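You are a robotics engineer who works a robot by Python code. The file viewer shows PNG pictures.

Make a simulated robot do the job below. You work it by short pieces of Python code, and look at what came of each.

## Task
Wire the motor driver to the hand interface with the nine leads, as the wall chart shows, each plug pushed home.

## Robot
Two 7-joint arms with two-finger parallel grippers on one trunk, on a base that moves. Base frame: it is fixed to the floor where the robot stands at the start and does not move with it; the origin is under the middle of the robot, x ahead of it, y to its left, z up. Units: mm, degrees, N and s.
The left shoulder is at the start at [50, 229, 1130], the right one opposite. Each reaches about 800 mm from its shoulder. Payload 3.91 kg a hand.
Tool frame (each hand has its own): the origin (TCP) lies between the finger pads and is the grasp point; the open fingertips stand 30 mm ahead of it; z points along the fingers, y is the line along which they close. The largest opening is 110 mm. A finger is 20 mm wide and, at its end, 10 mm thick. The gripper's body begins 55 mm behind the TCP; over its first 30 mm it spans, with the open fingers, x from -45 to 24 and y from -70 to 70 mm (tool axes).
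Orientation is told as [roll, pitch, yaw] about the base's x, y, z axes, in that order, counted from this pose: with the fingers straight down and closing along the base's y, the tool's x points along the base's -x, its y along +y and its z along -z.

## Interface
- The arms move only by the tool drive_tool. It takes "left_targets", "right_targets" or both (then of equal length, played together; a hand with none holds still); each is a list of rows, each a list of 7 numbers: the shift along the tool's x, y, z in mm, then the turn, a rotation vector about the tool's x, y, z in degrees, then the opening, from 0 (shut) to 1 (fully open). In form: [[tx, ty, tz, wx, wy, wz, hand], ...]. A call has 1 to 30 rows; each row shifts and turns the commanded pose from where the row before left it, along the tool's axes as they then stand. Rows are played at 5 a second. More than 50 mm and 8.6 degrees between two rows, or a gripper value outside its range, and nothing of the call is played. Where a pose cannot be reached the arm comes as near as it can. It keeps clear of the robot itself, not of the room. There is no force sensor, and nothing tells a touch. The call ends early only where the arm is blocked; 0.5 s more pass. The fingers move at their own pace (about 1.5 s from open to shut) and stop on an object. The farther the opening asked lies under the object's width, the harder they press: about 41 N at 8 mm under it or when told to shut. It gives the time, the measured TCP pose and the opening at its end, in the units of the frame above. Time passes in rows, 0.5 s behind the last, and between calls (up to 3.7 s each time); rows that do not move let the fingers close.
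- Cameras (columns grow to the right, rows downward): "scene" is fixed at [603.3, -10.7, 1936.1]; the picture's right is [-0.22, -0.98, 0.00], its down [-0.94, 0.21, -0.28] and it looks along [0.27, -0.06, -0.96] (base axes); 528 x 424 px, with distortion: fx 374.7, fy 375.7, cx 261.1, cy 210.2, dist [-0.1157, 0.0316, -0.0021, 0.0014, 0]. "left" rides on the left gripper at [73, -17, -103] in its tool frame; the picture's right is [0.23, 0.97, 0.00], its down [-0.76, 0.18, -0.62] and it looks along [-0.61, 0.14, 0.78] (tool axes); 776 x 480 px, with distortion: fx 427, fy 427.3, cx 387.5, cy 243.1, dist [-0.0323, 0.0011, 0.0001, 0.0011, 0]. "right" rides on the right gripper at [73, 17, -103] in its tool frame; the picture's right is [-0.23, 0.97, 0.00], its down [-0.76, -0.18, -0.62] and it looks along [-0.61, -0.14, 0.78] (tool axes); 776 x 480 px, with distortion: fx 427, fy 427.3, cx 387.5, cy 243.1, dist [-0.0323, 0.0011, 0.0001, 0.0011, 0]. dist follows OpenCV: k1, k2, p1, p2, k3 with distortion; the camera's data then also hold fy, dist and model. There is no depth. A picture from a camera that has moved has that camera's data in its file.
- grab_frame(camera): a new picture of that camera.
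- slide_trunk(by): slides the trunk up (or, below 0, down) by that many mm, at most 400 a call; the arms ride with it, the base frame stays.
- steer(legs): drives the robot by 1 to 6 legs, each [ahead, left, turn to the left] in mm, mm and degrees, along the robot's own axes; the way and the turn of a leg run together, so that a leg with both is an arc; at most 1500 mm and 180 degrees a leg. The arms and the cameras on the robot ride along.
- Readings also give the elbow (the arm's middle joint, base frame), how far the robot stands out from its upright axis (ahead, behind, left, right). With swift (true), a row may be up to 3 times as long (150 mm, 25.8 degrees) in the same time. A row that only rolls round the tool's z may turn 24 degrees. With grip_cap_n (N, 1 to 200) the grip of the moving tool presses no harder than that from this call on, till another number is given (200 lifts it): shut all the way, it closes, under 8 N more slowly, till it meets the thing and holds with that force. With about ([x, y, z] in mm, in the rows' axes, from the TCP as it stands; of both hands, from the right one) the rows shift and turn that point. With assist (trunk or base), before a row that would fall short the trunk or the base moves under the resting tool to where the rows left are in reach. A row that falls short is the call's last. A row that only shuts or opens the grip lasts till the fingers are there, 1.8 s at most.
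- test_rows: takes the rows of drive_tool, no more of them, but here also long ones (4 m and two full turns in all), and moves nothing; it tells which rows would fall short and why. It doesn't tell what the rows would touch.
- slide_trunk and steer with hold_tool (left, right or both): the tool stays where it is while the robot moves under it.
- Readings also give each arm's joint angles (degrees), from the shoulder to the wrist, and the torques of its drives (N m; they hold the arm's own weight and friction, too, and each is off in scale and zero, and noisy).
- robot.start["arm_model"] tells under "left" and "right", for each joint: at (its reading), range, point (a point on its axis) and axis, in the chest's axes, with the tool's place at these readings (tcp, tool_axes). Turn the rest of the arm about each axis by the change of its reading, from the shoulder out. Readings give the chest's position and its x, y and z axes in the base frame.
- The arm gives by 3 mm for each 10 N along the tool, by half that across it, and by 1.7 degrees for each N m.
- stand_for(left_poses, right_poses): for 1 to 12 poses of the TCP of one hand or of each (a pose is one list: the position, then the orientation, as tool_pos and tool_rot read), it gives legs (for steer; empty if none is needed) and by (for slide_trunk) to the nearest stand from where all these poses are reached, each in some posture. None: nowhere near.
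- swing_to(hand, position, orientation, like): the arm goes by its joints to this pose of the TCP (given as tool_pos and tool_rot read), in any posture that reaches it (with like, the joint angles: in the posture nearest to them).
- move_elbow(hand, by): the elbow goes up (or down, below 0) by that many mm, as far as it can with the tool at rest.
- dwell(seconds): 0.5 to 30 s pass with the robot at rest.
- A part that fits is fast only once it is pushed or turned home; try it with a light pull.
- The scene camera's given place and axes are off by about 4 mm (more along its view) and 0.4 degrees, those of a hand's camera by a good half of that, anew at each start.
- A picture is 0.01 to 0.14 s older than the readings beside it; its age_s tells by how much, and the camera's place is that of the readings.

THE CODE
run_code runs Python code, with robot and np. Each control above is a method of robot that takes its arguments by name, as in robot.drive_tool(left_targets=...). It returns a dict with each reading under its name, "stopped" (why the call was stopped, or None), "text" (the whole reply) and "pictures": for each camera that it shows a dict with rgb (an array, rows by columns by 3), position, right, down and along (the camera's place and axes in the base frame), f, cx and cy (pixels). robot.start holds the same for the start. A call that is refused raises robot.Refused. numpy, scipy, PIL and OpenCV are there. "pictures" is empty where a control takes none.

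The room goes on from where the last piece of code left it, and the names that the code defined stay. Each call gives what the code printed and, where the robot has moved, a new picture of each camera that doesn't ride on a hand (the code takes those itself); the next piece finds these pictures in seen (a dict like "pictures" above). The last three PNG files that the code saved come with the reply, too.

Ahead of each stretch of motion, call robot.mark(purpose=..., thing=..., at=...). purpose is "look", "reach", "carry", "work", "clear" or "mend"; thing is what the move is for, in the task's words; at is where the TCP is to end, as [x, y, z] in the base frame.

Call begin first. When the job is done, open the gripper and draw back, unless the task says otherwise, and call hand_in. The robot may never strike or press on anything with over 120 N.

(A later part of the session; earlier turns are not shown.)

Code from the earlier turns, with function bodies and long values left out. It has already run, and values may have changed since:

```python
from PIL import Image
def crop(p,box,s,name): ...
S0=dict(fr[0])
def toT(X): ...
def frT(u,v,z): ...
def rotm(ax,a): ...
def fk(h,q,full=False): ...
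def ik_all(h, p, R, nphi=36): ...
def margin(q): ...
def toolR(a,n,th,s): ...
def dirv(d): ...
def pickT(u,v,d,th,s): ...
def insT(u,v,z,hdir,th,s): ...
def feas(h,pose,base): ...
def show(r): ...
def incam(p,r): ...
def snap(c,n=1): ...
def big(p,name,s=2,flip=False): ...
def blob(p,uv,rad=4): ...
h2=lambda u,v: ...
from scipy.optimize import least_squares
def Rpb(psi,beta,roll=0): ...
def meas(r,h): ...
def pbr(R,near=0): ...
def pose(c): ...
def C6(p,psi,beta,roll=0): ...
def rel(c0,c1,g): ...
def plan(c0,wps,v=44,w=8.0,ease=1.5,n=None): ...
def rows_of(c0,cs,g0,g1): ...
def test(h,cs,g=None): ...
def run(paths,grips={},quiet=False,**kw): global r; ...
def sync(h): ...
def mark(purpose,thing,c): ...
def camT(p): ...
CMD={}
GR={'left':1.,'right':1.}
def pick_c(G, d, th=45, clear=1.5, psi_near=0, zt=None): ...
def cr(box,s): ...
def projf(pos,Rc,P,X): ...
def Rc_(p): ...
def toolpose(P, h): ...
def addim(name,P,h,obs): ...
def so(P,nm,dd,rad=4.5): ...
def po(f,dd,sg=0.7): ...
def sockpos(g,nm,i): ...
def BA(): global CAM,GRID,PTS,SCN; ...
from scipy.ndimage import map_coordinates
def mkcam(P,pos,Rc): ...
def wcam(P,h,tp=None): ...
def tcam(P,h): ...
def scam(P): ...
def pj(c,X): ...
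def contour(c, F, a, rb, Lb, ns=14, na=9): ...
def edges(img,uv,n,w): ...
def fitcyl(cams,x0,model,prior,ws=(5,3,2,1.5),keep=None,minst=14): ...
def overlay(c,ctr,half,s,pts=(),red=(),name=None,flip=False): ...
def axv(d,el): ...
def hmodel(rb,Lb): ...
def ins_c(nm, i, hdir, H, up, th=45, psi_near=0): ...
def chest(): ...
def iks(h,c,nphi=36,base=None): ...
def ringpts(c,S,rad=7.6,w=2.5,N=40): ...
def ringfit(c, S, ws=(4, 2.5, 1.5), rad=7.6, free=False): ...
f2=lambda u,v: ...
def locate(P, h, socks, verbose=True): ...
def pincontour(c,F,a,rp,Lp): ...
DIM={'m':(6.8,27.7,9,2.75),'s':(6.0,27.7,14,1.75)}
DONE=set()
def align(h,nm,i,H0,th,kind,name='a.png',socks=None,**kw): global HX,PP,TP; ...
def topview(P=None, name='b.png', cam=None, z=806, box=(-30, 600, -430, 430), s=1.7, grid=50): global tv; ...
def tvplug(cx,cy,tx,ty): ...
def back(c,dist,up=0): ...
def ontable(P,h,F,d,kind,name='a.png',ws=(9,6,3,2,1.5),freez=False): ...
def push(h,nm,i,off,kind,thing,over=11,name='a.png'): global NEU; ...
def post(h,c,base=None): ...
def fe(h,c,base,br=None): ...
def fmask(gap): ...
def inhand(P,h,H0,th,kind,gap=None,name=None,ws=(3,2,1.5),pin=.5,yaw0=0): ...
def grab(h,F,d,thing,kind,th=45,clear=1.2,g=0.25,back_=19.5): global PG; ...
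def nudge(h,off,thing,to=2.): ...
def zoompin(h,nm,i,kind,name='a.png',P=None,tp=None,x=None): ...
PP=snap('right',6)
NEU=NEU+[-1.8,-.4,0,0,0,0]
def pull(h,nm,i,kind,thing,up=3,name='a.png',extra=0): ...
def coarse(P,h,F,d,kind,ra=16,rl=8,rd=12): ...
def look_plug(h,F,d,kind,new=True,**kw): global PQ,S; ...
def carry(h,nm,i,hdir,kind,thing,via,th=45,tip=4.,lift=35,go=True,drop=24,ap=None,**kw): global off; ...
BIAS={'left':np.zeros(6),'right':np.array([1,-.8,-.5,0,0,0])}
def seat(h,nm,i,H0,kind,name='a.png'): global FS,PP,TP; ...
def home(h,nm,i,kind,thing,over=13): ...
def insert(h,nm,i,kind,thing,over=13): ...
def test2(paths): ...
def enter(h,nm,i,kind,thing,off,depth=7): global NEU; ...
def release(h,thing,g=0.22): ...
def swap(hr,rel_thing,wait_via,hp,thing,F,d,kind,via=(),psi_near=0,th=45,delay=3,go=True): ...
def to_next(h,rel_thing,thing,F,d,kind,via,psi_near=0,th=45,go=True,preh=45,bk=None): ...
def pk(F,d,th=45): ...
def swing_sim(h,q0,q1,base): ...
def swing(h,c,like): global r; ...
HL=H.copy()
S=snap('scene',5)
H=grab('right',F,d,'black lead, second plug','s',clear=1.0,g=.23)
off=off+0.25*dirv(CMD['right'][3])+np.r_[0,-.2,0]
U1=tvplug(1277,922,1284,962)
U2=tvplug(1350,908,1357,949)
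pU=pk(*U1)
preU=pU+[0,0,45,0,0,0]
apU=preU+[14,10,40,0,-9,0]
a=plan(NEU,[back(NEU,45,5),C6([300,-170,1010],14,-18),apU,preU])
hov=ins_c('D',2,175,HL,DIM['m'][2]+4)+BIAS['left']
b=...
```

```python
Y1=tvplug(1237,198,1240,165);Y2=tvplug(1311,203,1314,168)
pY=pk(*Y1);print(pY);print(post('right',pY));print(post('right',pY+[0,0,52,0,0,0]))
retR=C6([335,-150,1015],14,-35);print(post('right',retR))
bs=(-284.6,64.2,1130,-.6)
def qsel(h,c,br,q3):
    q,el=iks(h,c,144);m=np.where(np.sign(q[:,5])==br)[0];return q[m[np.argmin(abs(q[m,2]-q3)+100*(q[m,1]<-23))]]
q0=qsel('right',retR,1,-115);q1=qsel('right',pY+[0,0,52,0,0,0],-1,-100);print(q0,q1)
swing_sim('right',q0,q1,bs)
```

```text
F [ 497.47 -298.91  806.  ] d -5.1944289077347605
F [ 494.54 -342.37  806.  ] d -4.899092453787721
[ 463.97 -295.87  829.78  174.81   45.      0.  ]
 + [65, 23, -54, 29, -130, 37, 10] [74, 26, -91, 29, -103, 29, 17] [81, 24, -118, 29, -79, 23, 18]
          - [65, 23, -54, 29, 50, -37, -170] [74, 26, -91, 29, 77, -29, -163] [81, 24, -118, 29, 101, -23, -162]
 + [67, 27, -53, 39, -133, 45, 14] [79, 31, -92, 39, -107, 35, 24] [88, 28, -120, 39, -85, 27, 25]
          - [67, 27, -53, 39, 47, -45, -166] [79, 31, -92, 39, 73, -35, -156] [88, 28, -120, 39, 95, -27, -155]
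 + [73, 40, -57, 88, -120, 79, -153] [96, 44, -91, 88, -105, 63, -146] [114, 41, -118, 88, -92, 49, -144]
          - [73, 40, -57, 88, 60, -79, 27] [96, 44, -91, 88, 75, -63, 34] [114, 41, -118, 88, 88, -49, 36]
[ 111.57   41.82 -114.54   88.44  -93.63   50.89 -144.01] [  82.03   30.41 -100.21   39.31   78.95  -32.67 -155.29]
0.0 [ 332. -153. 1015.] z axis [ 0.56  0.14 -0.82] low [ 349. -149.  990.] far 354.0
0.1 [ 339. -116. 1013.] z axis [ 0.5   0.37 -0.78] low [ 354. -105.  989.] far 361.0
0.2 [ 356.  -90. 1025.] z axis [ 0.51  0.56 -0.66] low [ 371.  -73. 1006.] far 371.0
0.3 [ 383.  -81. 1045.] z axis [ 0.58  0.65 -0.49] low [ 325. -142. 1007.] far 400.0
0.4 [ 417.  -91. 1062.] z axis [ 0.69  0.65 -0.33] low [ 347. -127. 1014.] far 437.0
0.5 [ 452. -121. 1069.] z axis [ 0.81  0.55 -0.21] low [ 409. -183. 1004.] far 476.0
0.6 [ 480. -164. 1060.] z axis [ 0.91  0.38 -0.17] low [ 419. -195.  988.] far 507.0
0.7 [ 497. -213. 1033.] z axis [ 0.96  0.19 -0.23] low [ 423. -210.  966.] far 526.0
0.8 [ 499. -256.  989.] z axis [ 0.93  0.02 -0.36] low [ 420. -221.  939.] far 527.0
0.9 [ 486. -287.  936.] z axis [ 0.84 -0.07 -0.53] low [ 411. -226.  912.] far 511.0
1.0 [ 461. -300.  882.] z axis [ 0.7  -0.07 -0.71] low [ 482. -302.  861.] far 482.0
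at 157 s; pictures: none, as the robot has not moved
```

```python
a=list(plan(NEU,[back(NEU,45,5),retR]))
if test2({'right':a,'left':b}):
    release('right','black plug in interface socket G')
    mark('carry','red lead to driver socket 3',hov)
    run({'right':a,'left':b},{'right':[GR['right']]*3+[.27]*(len(a)-3)})
    H=HL
    off=align('left','D',2,H,45,'m',ws=(2,1.5,1.5));_=topview(snap('scene',3))
```

```text
test both 11 every row is in reach
right t 160.0 at [ 335.3 -148.4 1012.6   14.2  -35.1   -0. ] err [ 0.3  1.6 -2.4  0.2 -0.1 -0. ] gap 29.5 q [116.8, 38.9, -123.8, 87.9, -88.6, 45.1, -143.9] chest z 1132.6
left t 160.0 at [324.6  82.6 892.   -5.  -44.8  -0.1] err [ 1.  -2.1  2.1  0.   0.2 -0.1] gap 12.5 q [84.8, 16.3, -102.3, 84.5, 40.0, -62.1, 82.0] chest z 1132.6
rings [(('D', 0), 0.15), (('D', 2), 0.17), (('D', 3), 0.38)] corr [-0.37  0.26 -0.21  0.02  0.01  0.03] sd [0.19 0.1  0.1 ] res 0.22
in hand [ 9.59  0.2  40.99 45.    0.56] shift [-0.28  0.11  0.56] free depth [-0.29  0.11  0.62  0.06] n 44 med 0.18
tip-socket [ 0.25 -1.67  5.82] face height 15.32 axis [-0.    0.01 -1.  ] tool-cmd [ 0.37 -1.69  1.31] [-0.08  0.17  0.04] torq [16.28, -0.09, 6.26, 3.55, -0.75, 0.33, -0.28]
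at 160 s; pictures: scene, a.png, b.png
```

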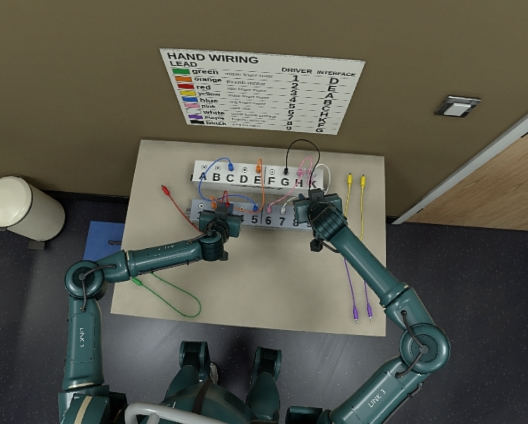

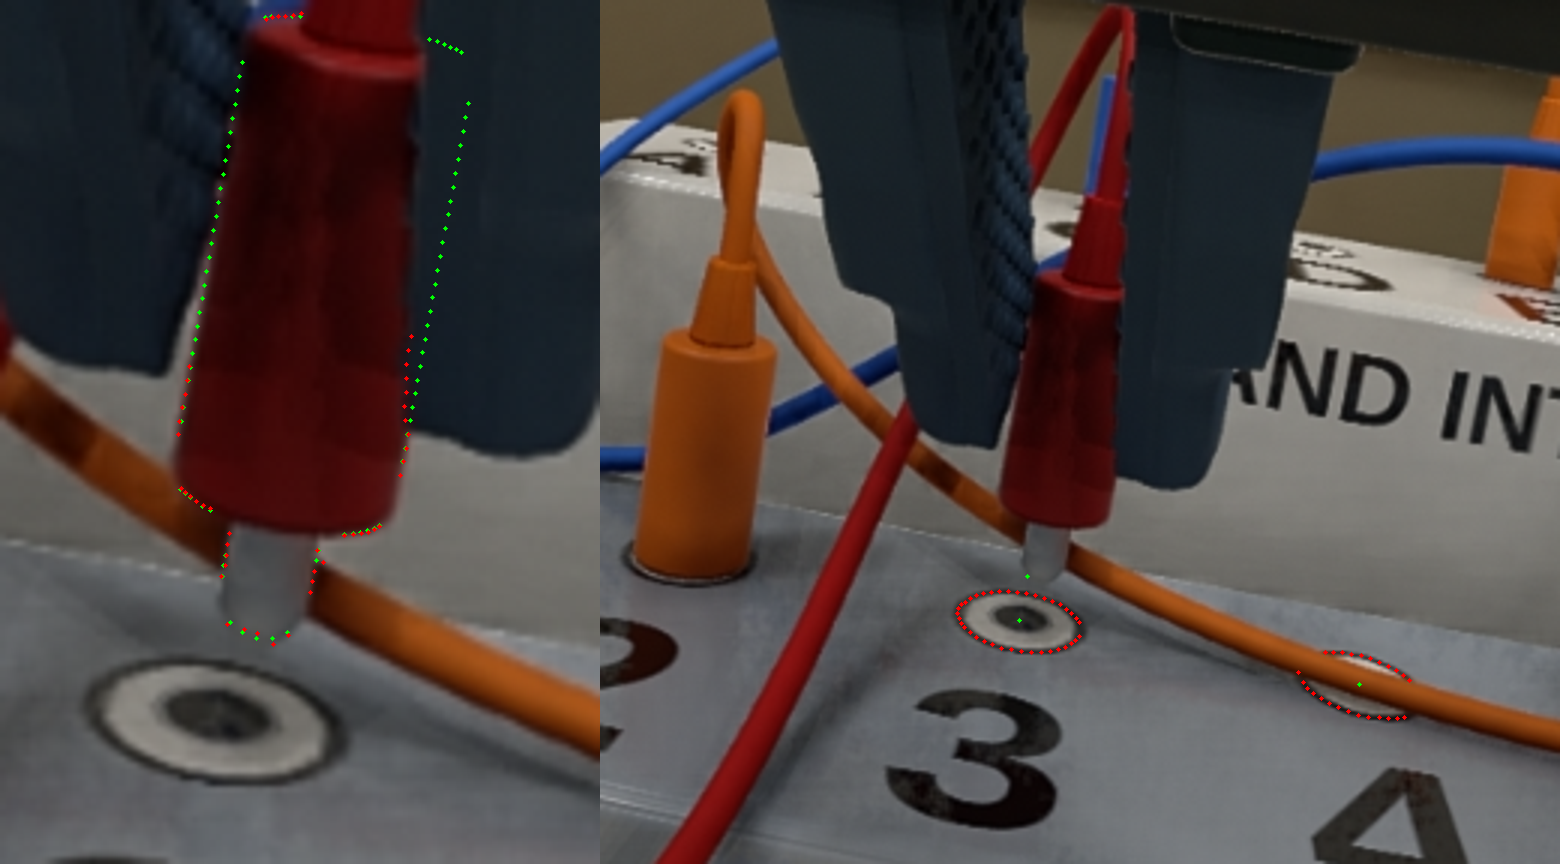

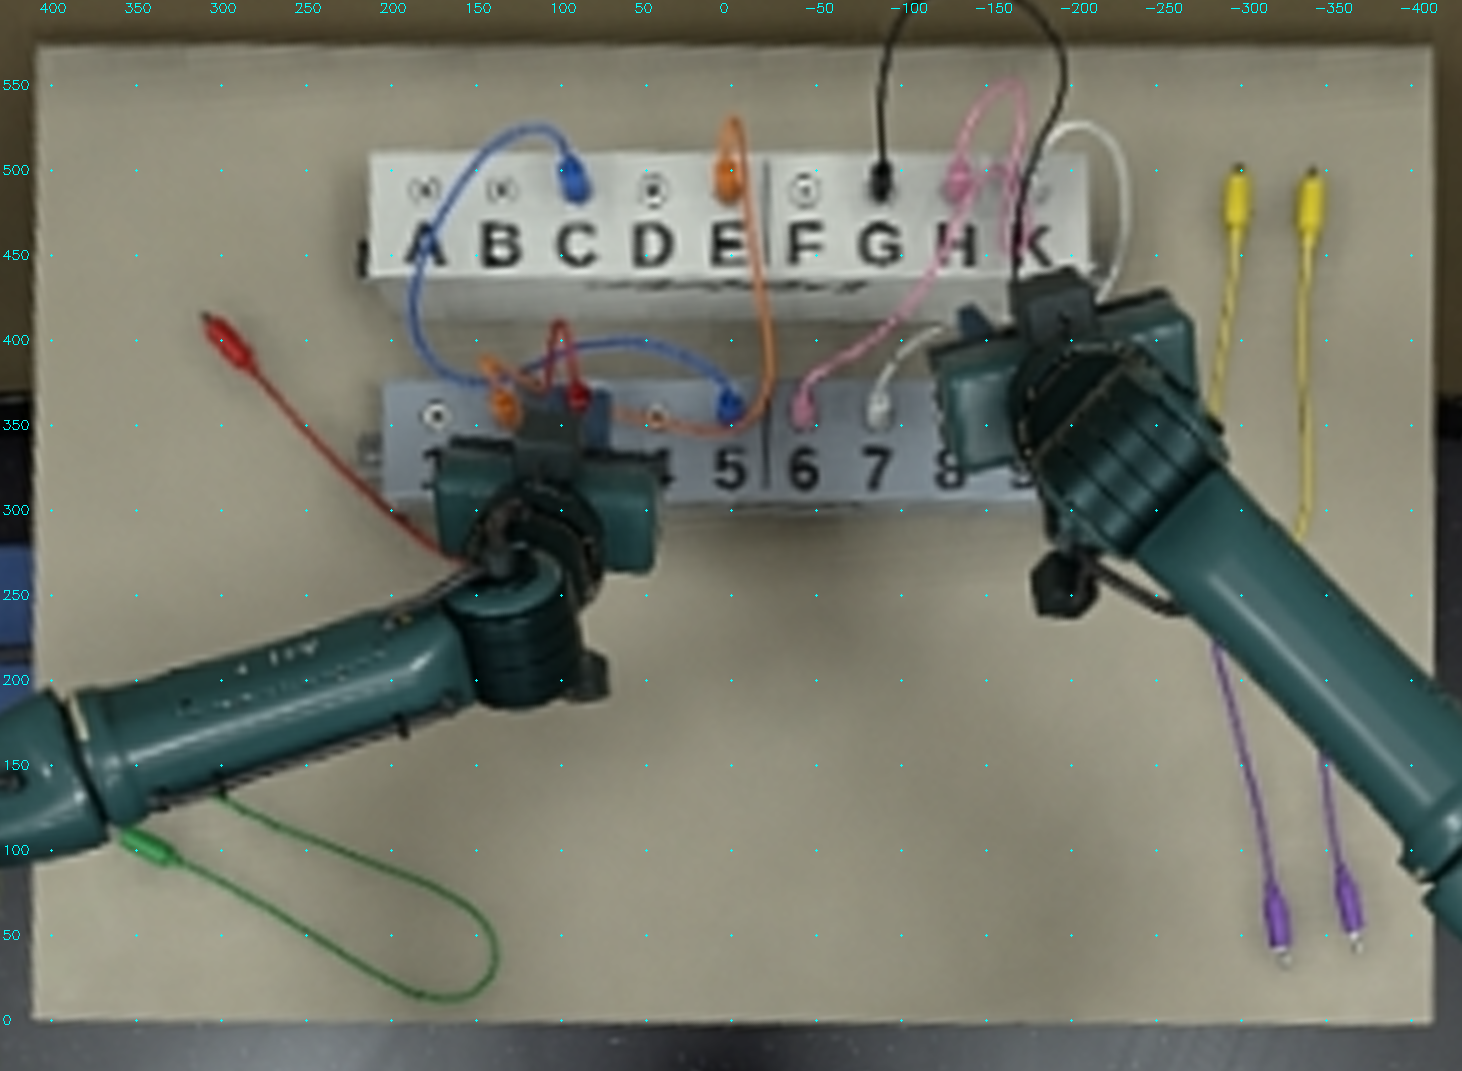

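```python
cw=wcam(PP,'left',TP);cs_=scam(S);print(cw.keys() if isinstance(cw,dict) else type(cw))
# orange centre line in the hand picture
im=PP['rgb'].astype(float)
def orange_mask(im): return (im[...,0]>90)&(im[...,0]>1.6*im[...,1])&(im[...,1]>0.3*im[...,0])&(im[...,2]<0.3*im[...,0])
def panel2px(x,y,ctr=(388,160),half=(160,144),s=3): return np.array([ctr[0]+half[0]-(x-600+.5)/s-.5+0,ctr[1]+half[1]-(y+.5)/s-.5+0])
print(panel2px(1019,620),pj(cw,[sockpos(GRID,'D',2)]))
pts=[(850,388),(950,480),(1005,517),(1085,563),(1200,617),(1300,659),(1360,681),(1450,707)]
def rayc(c,uv):
    f=lambda x:(pj(c,[np.array([x[0],x[1],x[2]])])[0]-uv)
    return f
Ss=snap('scene',8);cs2=scam(Ss)
for x,y in pts:
    uv=panel2px(x,y);res=[]
    for u in np.arange(335,372,1.):
        o=least_squares(lambda w:pj(cw,[np.array([u,w[0],w[1]])])[0]-uv,[80,850.]).x;X=np.array([u,o[0],o[1]])
        p=pj(cs_,[X])[0];c=[map_coordinates(S0['rgb'][...,k].astype(float),[[p[1]],[p[0]]],order=3)[0] for k in range(3)] if 'S0' in globals() and False else None
        p=pj(cs2,[X])[0];c=[map_coordinates(Ss['rgb'][...,k].astype(float),[[p[1]],[p[0]]],order=3)[0] for k in range(3)]
        res.append((c[0]-c[2],X))
    k=int(np.argmax([a for a,_ in res]));print((x,y),res[k][1].round(1),round(res[k][0]),'| at u=345,355:',res[10][1].round(1),res[20][1].round(1))
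crop(PP,(300,60,480,190),8,'a.png');Image.open('a.png').rotate(180).save('a.png')
```

```text
dict_keys(['position', 'right', 'down', 'along', 'f', 'cx', 'cy', 'fy', 'dist', 'model', 'age_s', 'rgb', 'r', 'ob'])
[407.67  96.67] [[407.54  96.61]]
(850, 388) [359.  110.7 860.9] 38 | at u=345,355: [345.  107.7 865.5] [355.  109.8 862.2]
(950, 480) [370.   97.  846.7] 25 | at u=345,355: [345.   94.  856.4] [355.   95.2 852.5]
(1005, 517) [356.   87.5 848.5] 71 | at u=345,355: [345.   86.7 853. ] [355.   87.4 848.9]
(1085, 563) [371.   76.3 837.8] 7 | at u=345,355: [345.   76.3 849.1] [355.   76.3 844.8]
(1200, 617) [346.   61.4 844.6] 28 | at u=345,355: [345.   61.5 845. ] [355.   60.5 840.4]
(1300, 659) [343.   49.1 843. ] 40 | at u=345,355: [345.   48.7 842. ] [355.   46.8 837.2]
(1360, 681) [342.   41.8 842.1] 45 | at u=345,355: [345.   41.1 840.6] [355.   38.7 835.7]
(1450, 707) [340.   31.5 841.9] 35 | at u=345,355: [345.   29.9 839.4] [355.   26.8 834.4]
at 160 s; pictures: a.png
```

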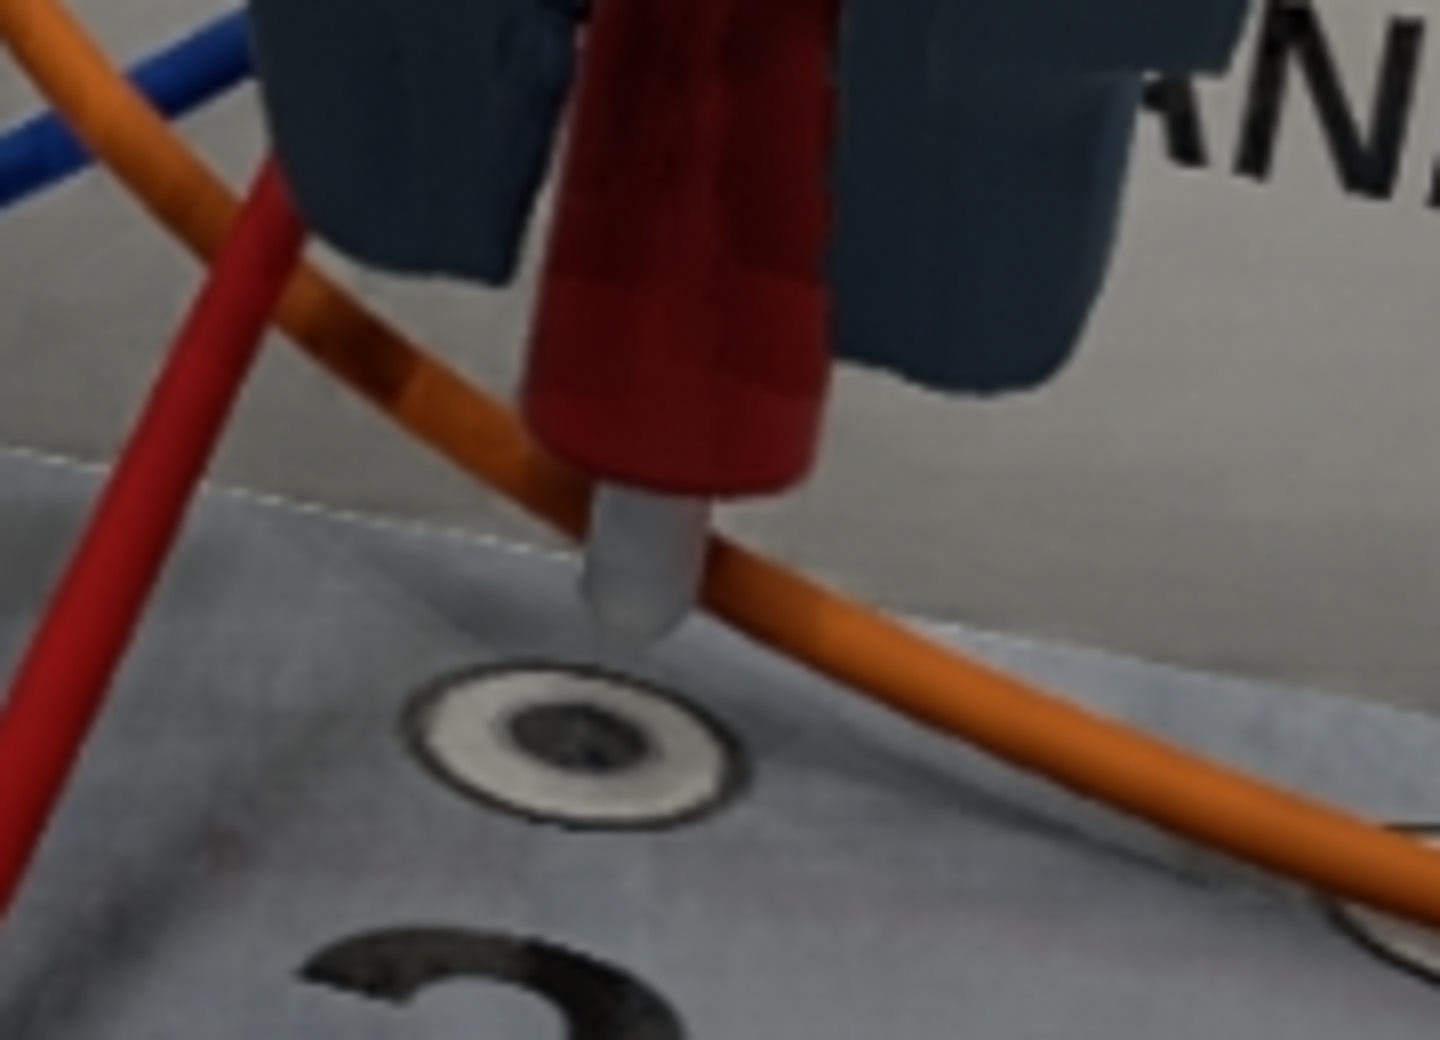

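```python
c=CMD['left']-np.r_[off[0],off[1],off[2]-2.2,0,0,0]   # pin 2.2 mm over the hole
mark('work','orange cable, pushing it clear of driver socket 3',c)
p1=c+[6,-10,0,0,0,0];p2=c+[17,-19,0,0,0,0];p3=c+[27,-22,0,0,0,0]
run({'left':[p1,p2,p3,p3,c+[13,-12,0.5,0,0,0],c+[2,-2,.5,0,0,0],c+[0,0,.5,0,0,0]]})
off=align('left','D',2,H,45,'m',ws=(2,1.5,1.5),socks=[('D',0),('D',2)]);_=topview(snap('scene',5),box=(250,560,-120,340),s=3.2,grid=20)
```

```text
left t 161.8 at [324.1  84.7 888.4  -5.1 -45.    0.1] err [ 0.7 -1.6  1.7 -0.1 -0.   0.1] gap 12.5 q [84.8, 16.5, -102.6, 84.5, 40.0, -61.9, 82.2] chest z 1129.3
rings [(('D', 0), 0.15), (('D', 2), 0.18)] corr [-0.06  0.16  0.18 -0.   -0.    0.01] sd [0.21 0.1  0.11] res 0.01
in hand [ 9.67  0.21 41.06 45.    0.27] shift [-0.17  0.12  0.27] free depth [-0.11  0.14  0.28 -0.16] n 43 med 0.16
tip-socket [ 0.31 -0.24  2.6 ] face height 12.1 axis [ 0.    0.01 -1.  ] tool-cmd [ 0.55 -1.94  1.25] [-0.07  0.02  0.11] torq [16.03, -0.25, 6.26, 3.28, -0.67, 0.45, -0.3]
at 162 s; pictures: scene, a.png, b.png
```

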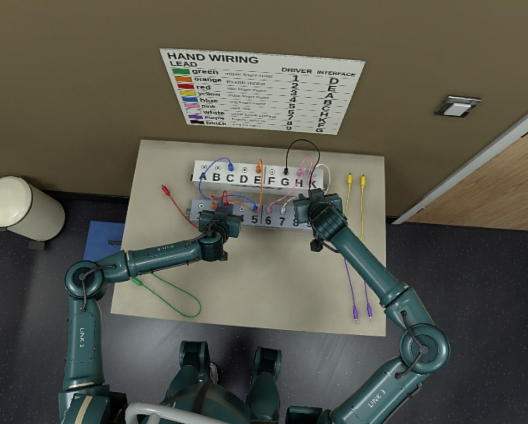

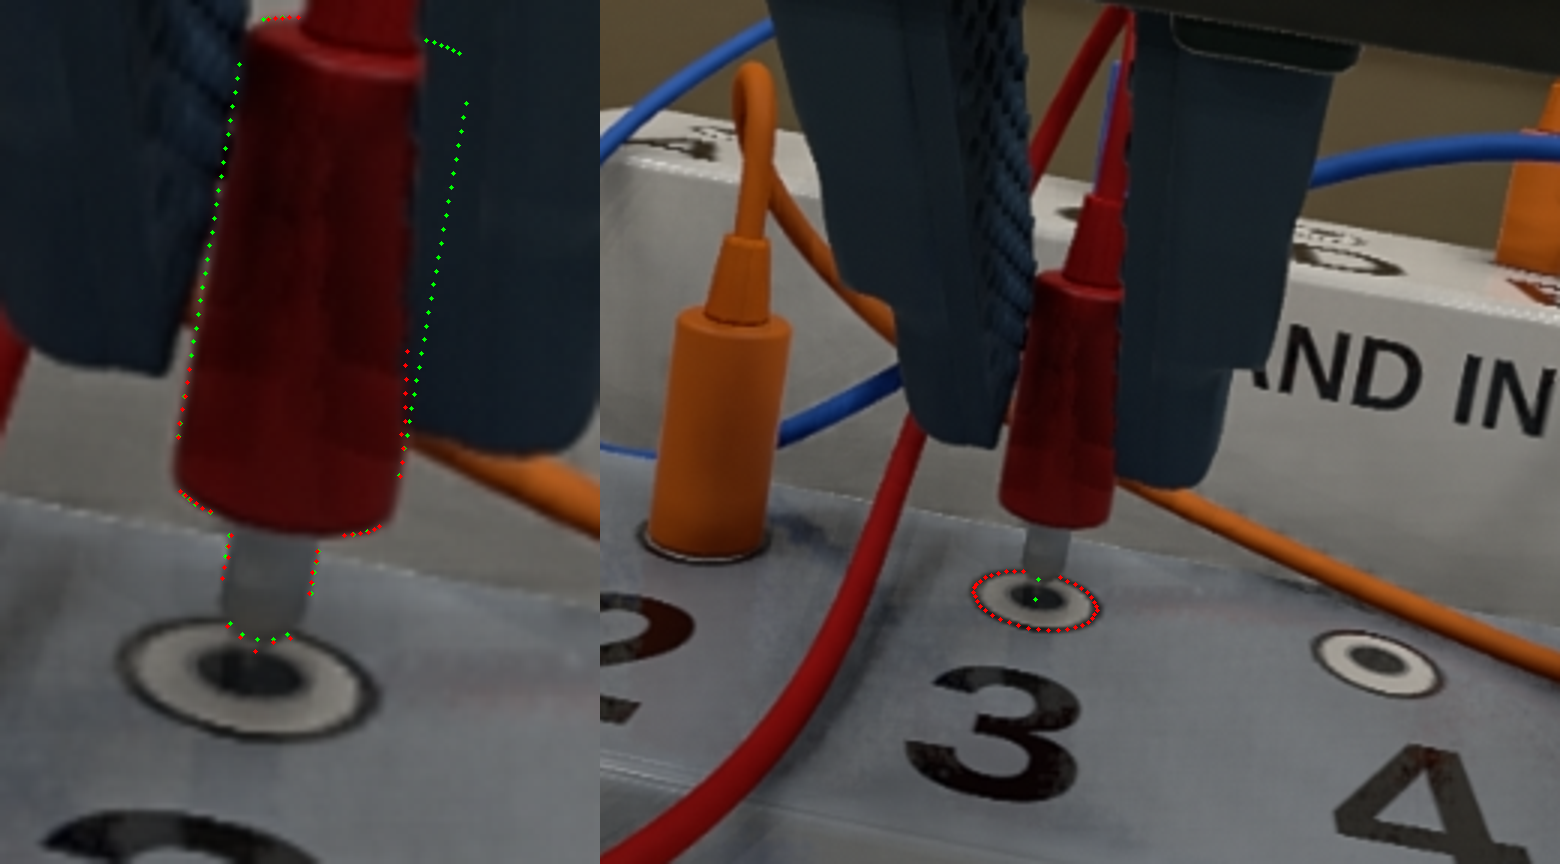

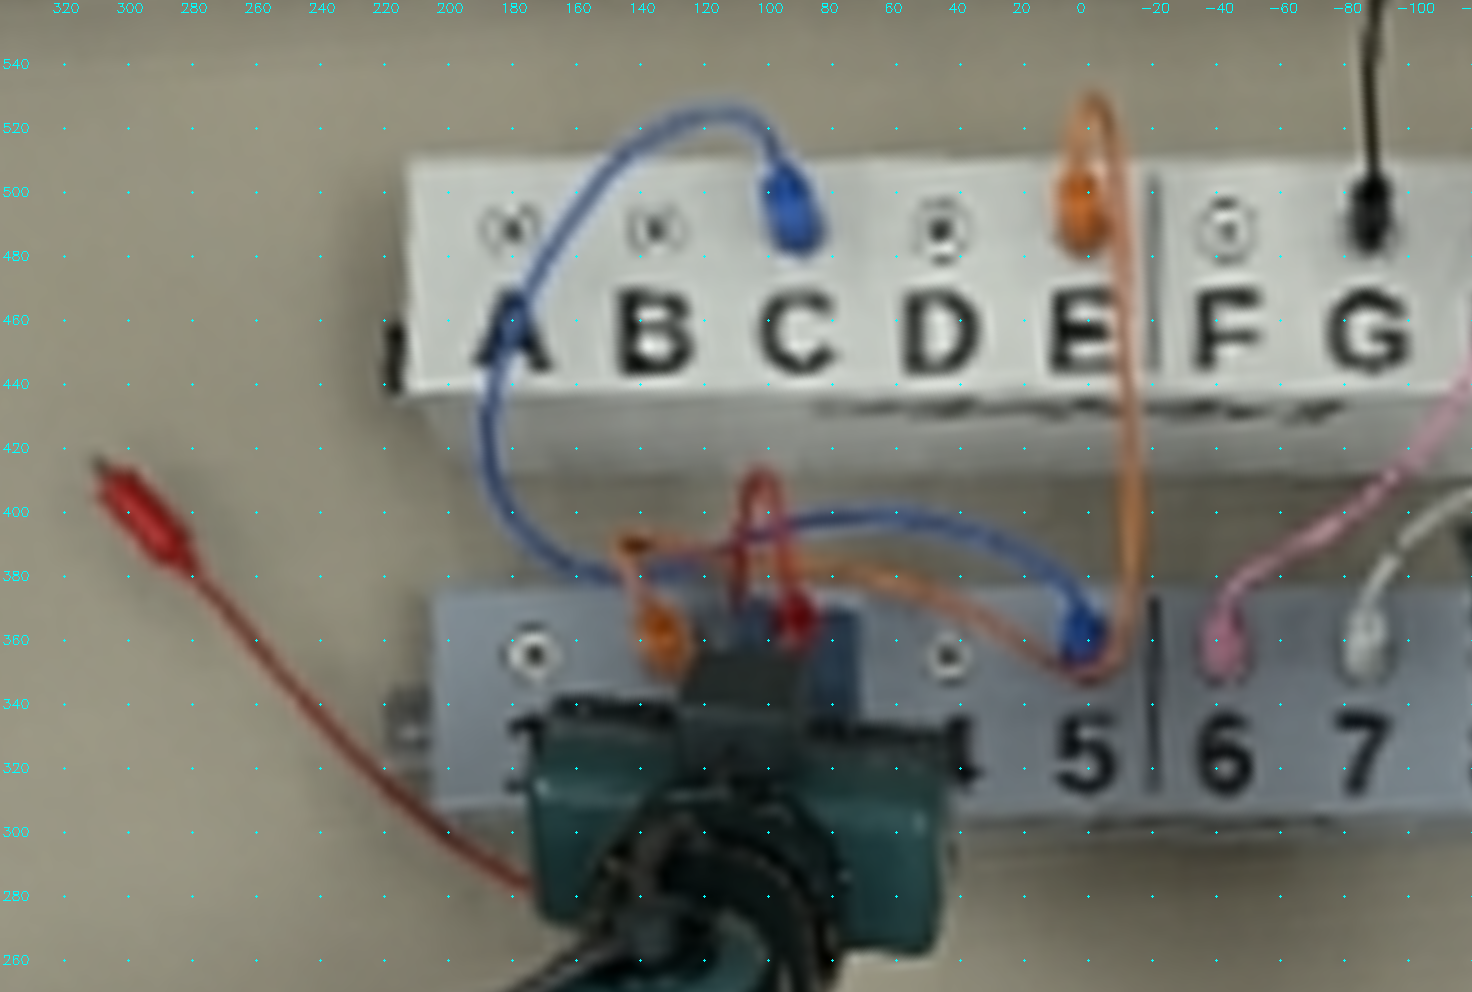

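```python
print(insert('left','D',2,'m','red plug in driver socket 3'))
```

```text
left t 163.1 at [323.8  85.2 881.1  -5.  -45.5   0. ] err [ 0.4 -1.4  4.   0.  -0.5  0. ] gap 12.5 q [83.9, 16.4, -102.8, 84.3, 38.4, -61.5, 83.1] chest z 1129.4
rings [(('D', 0), 0.15), (('D', 3), 0.15)] corr [ 0.12  0.05  0.68  0.04 -0.01 -0.01] sd [0.14 0.11 0.07] res 0.02
face-socket (if no slip) [ 0.69 -0.07  6.02] tool-cmd [ 0.54 -1.87  4.55] torq [12.05, -0.37, 4.16, 4.21, 0.11, 0.34, -0.22]
pin at surface [ 0.75 -0.04  0.35]
depth 3.4764319000342994
left t 164.2 at [322.7  84.4 875.6  -4.7 -46.3  -0.1] err [-0.7 -2.2 14.   0.3 -1.3 -0.1] gap 12.5 q [83.4, 16.0, -104.1, 83.8, 36.7, -60.6, 84.9] chest z 1131.3
rings [(('D', 0), 0.15), (('D', 3), 0.15)] corr [ 0.33 -0.11  0.01 -0.   -0.01 -0.01] sd [0.13 0.1  0.07] res 0.01
face-socket (if no slip) [ 0.69 -0.05 -0.17] tool-cmd [ 0.05 -1.81 13.55] torq [5.37, -1.01, 0.38, 4.04, 1.53, 0.72, -0.22]
left t 165.0 at [324.1  85.7 876.2  -4.9 -45.1  -0.2] err [ 0.7 -0.9 -1.4  0.1 -0.1 -0.2] gap 12.5 q [83.8, 16.3, -103.6, 83.9, 38.6, -60.7, 83.4] chest z 1130.4
rings [(('D', 0), 0.15), (('D', 3), 0.15)] corr [ 0.89  0.11 -0.64  0.01 -0.01 -0.02] sd [0.13 0.1  0.07] res 0.03
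face-socket (if no slip) [ 0.64  0.01 -0.06] tool-cmd [ 0.79 -1.66 -1.85] torq [17.32, -0.46, 7.0, 3.98, -0.58, 0.01, -0.32]
True
at 165 s; pictures: scene, a.png, c.png, b.png
```

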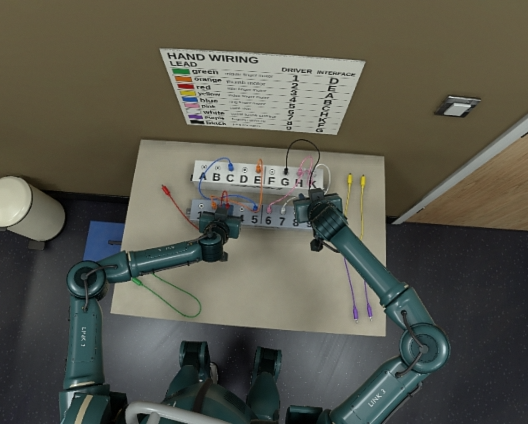

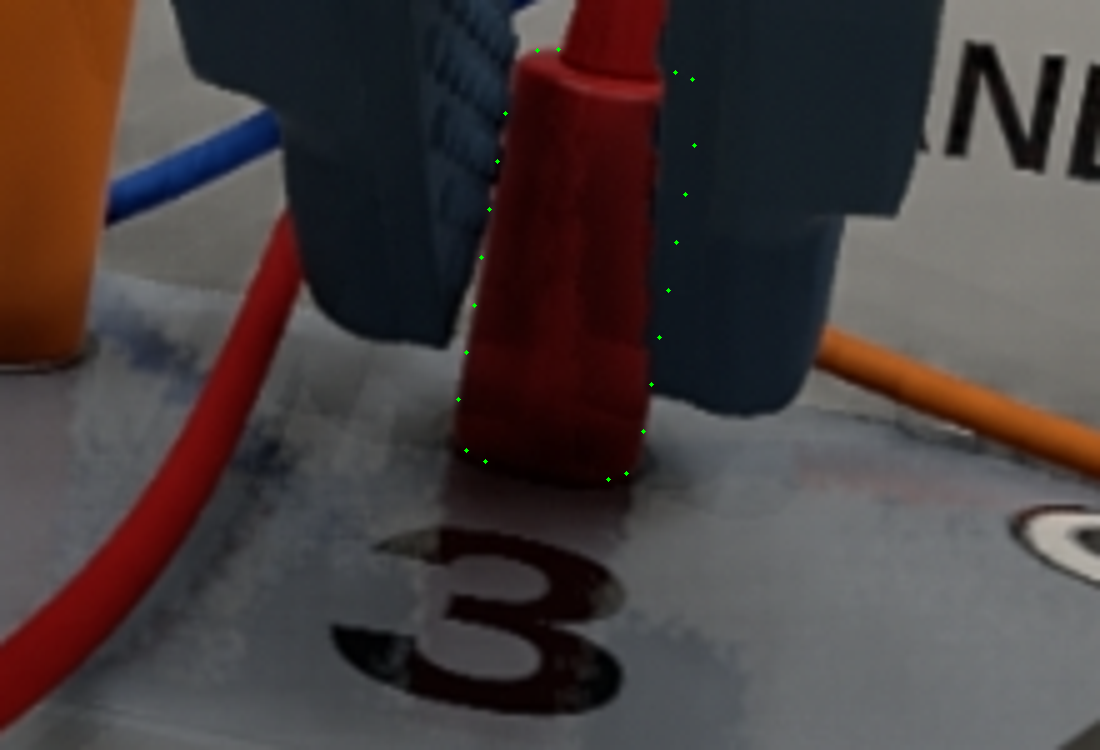

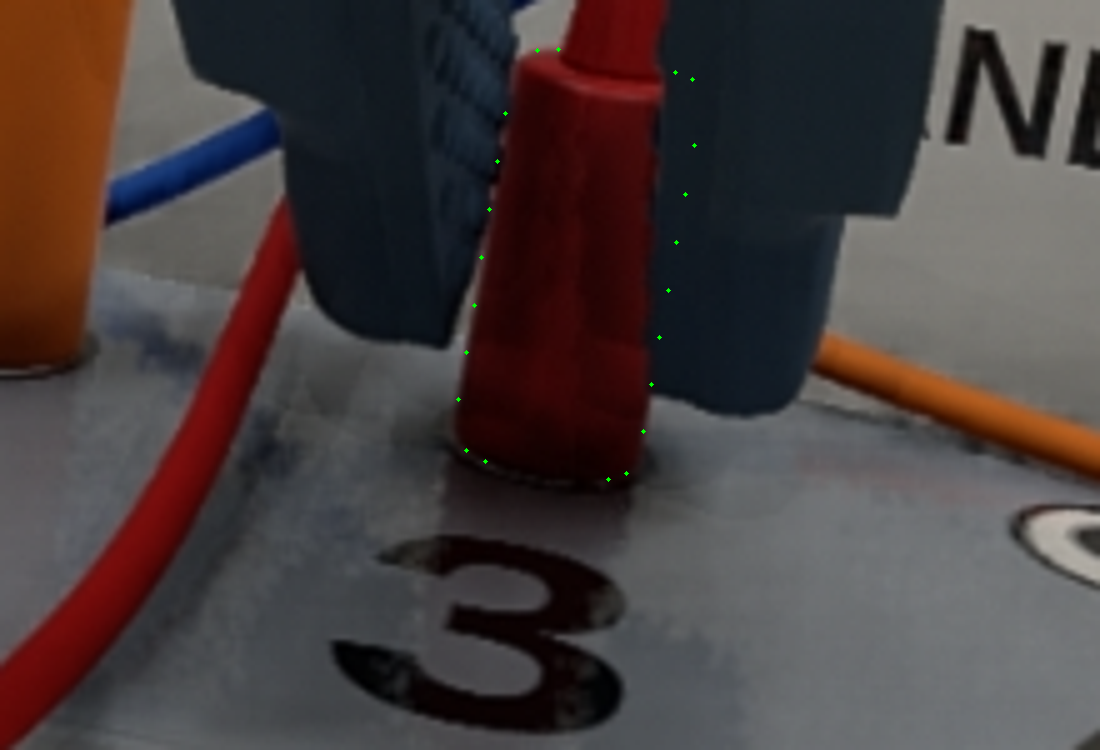

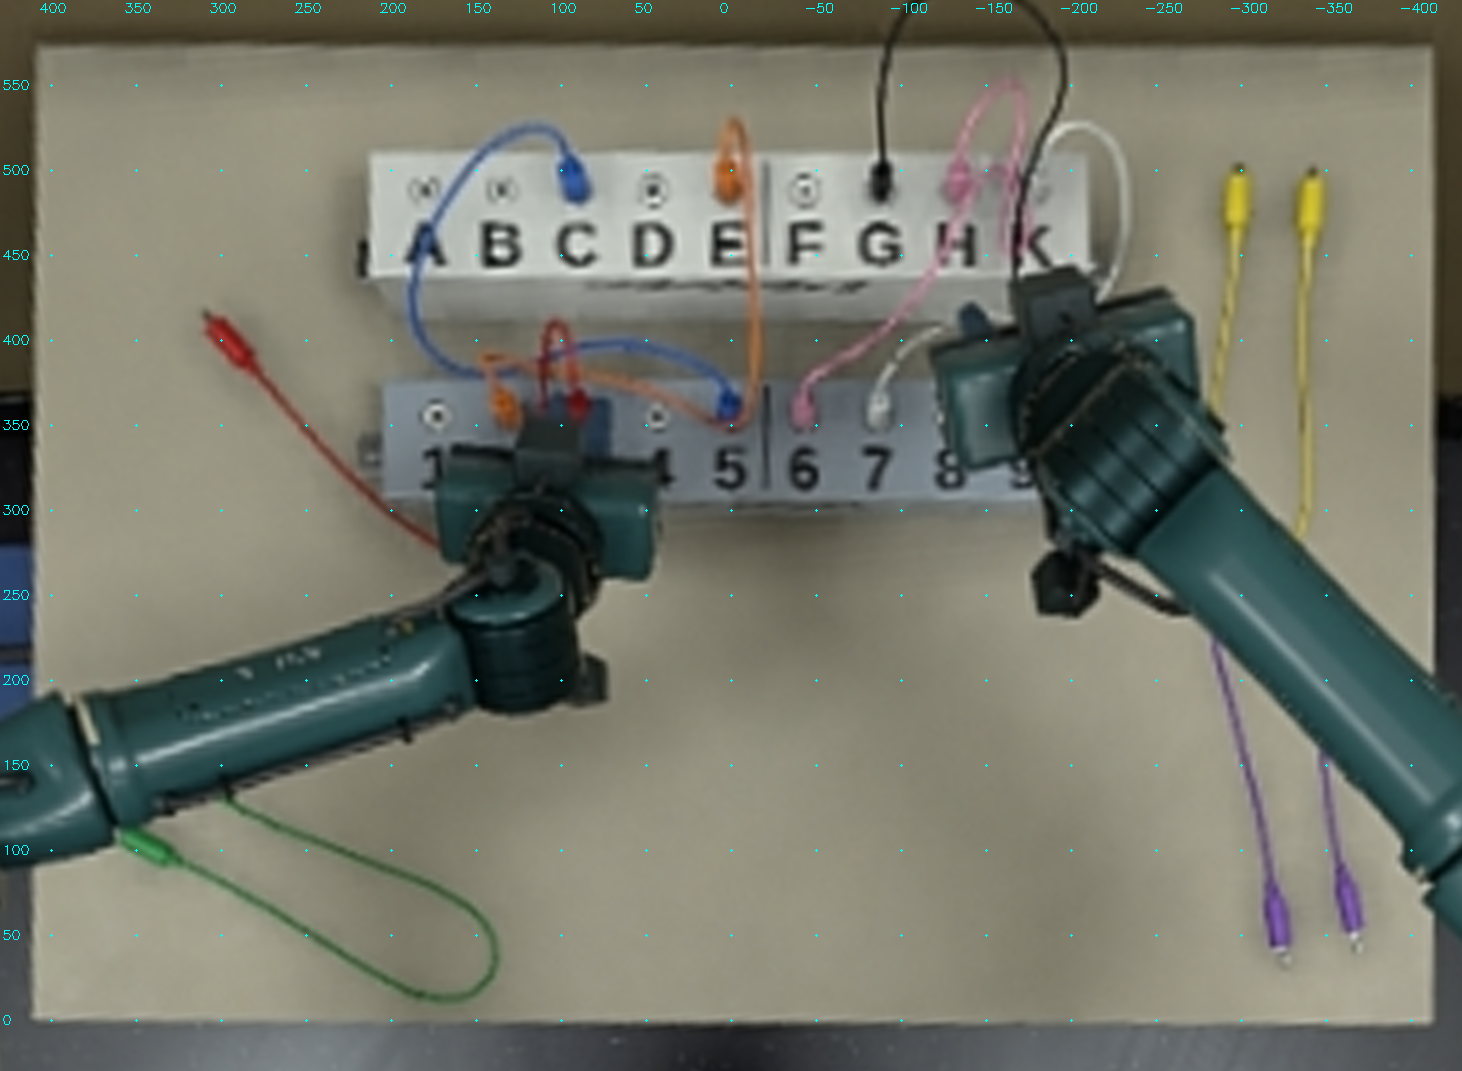

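```python
def boxpts(x,y,z,n=5): return np.array([[a,b,c] for a in np.linspace(*x,n) for b in np.linspace(*y,2*n+3) for c in np.linspace(*z,n)])
def handpts(h):
    s=-1 if h=='left' else 1
    return np.vstack([boxpts((-26,26),(-72,72),(-55,-105)),boxpts((-47,-24),(-24,24),(-55,-95),3),boxpts((55,105),(s*17-24,s*17+24),(-95,-135),3)])
HP={h:handpts(h) for h in('left','right')}
def clearance(h,cs):
    obs=[('driver',[297,-201,800],[365,201,840]),('interface',[411,-201,800],[481,201,875.2]),('wall',[576,-2000,0],[700,2000,3000]),('table',[0,-413,700],[576,413,800])]
    for nm,i in DONE:
        s=sockpos(GRID,nm,i);obs.append(('%s%d'%(nm,i),s-[7,7,0],s+[7,7,44]))
    best={}
    for k,c in enumerate(cs):
        p,R=pose(c);X=p+HP[h]@R.T
        for n,lo,hi in obs:
            dd=np.linalg.norm(np.maximum(0,np.maximum(np.array(lo)-X,X-np.array(hi))),axis=1).min()
            if dd<best.get(n,(1e9,))[0]: best[n]=(round(float(dd)),k)
    print('clearance',sorted(best.items(),key=lambda t:t[1])[:4])
Ri=tvplug(228,340,205,314);pRi=pk(*Ri)
via=[C6([285,150,955],-48,-15),C6([325,235,950],-98,20)]
clearance('left',list(plan(NEU,[back(NEU,45,5)]+via+[pRi+[0,0,77,5,-3,0],pRi+[0,0,45,0,0,0]]))+[pRi])
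out=to_next('left','red plug in driver socket 3','red lead, second plug',*Ri,'m',via,psi_near=-100,go=False)
```

```text
F [410.49 305.16 806.  ] d 41.49646835521556
clearance [('interface', (7, 23)), ('driver', (12, 23)), ('table', (35, 23)), ('D1', (37, 23))]
test left 24 every row is in reach
test left 14 every row is in reach
at 165 s; pictures: scene
```

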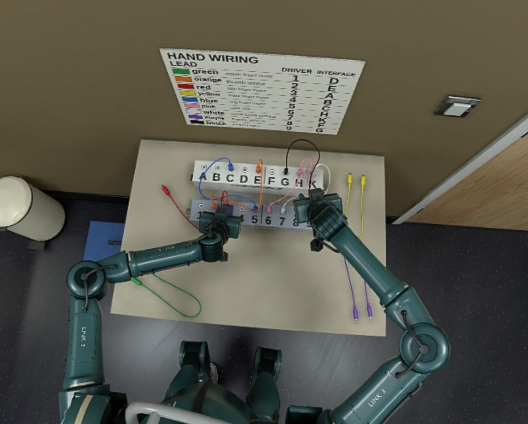

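```python
out=to_next('left','red plug in driver socket 3','red lead, second plug',*Ri,'m',via,psi_near=-100)
```

```text
test left 24 every row is in reach
test left 14 every row is in reach
left t 170.7 at [ 384.7  280.3  875.2 -138.4   44.7    0.4] err [-0.6 -2.6  0.4  0.1 -0.3  0.4] gap 29.6 q [94.4, 16.2, -123.5, 64.4, 59.9, -67.3, -74.0] chest z 1126.9
on table [409.93 304.06  41.42] {'n': 44, 'med': 0.09, 'out': 0} free z [409.98 304.08  41.43 806.61] {'n': 44, 'med': 0.09, 'out': 0}
at 171 s; pictures: scene, b.png, a.png
```

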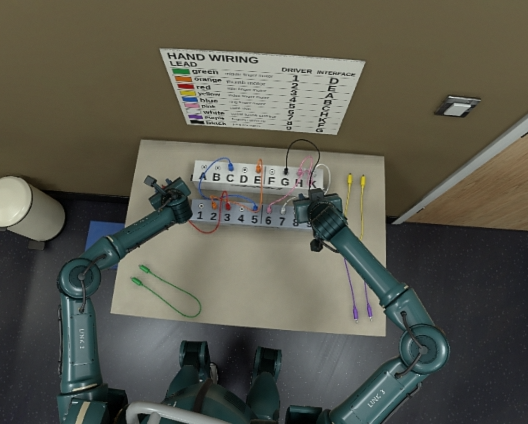

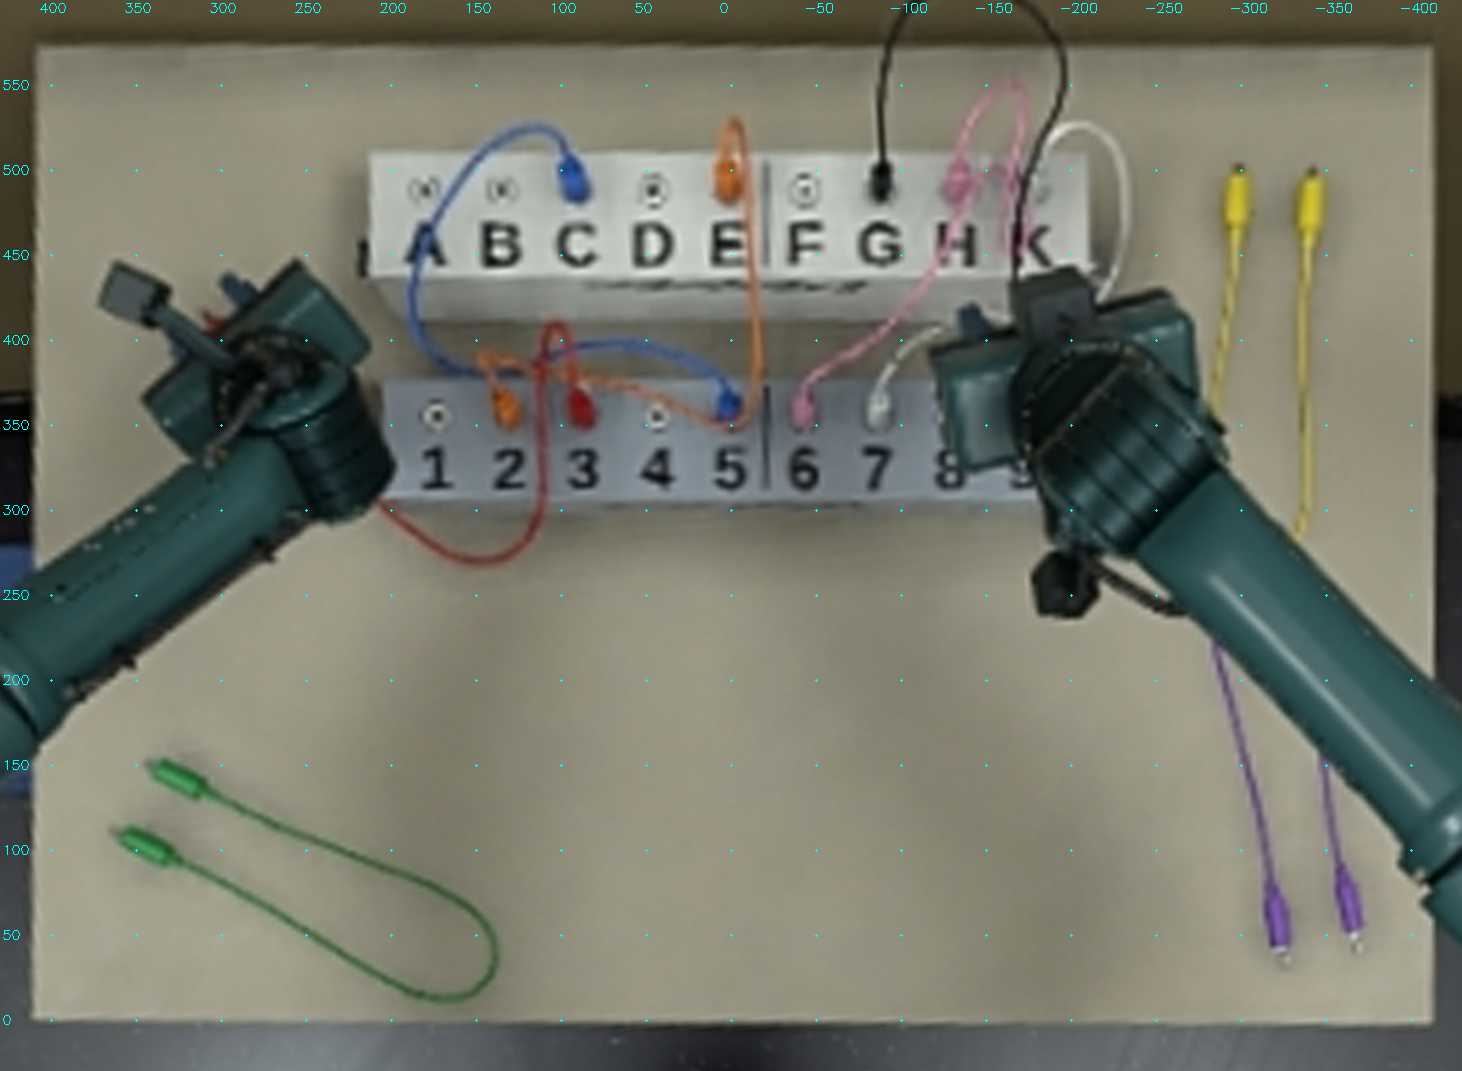

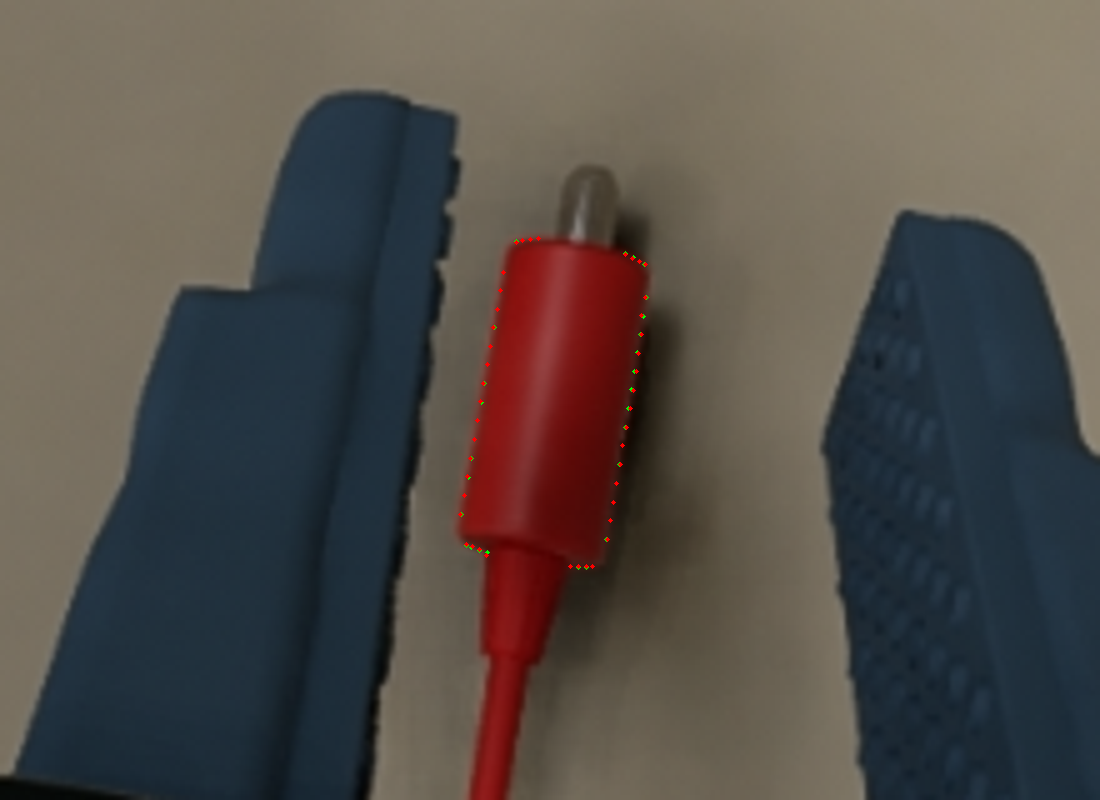

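```python
F,d,info=out
H=grab('left',F,d,'red lead, second plug','m',clear=1.2)
via=[C6([395,262,950],-98,18),C6([420,205,985],-48,-22)]
carry('left','I',0,162,'m','red lead to interface socket A',via,go=False,lift=50,drop=30)
hov=ins_c('I',0,162,H,13.5);c0=CMD['left']
clearance('left',list(plan(c0,[c0+np.r_[0,0,50,(via[0][3:]-c0[3:])*.12]]+via+[hov+[0,0,30,0,0,0]]))+[hov-[0,0,14,0,0,0]])
```

```text
left t 172.6 at [ 384.5  281.   830.6 -138.4   45.     0.3] err [-0.2 -0.8  1.1  0.2  0.   0.3] gap 12.1 q [88.6, 14.0, -123.9, 59.0, 57.2, -64.3, -72.6] chest z 1126.9
H0 [ 7.95  0.   40.27] a,n 34.09990703418975 -22.852537158539278
in hand [ 8.21 -0.13 40.53 45.   -0.16] shift [ 0.37 -0.13 -0.16] free depth [ 0.29 -0.07  0.6   0.17] n 27 med 0.17
test left 24 left hand would fall short: row 7, 8, 9, 10, 11 (row 7: the arm is stretched; short by 8.0 mm and 7.0 degrees; another posture of the arm reaches the last pose; with assist the robot looks for a place from which the rows are in reach)
clearance [('interface', (13, 0)), ('driver', (21, 0)), ('D1', (43, 0)), ('table', (55, 0))]
at 173 s; pictures: scene, b.png
```

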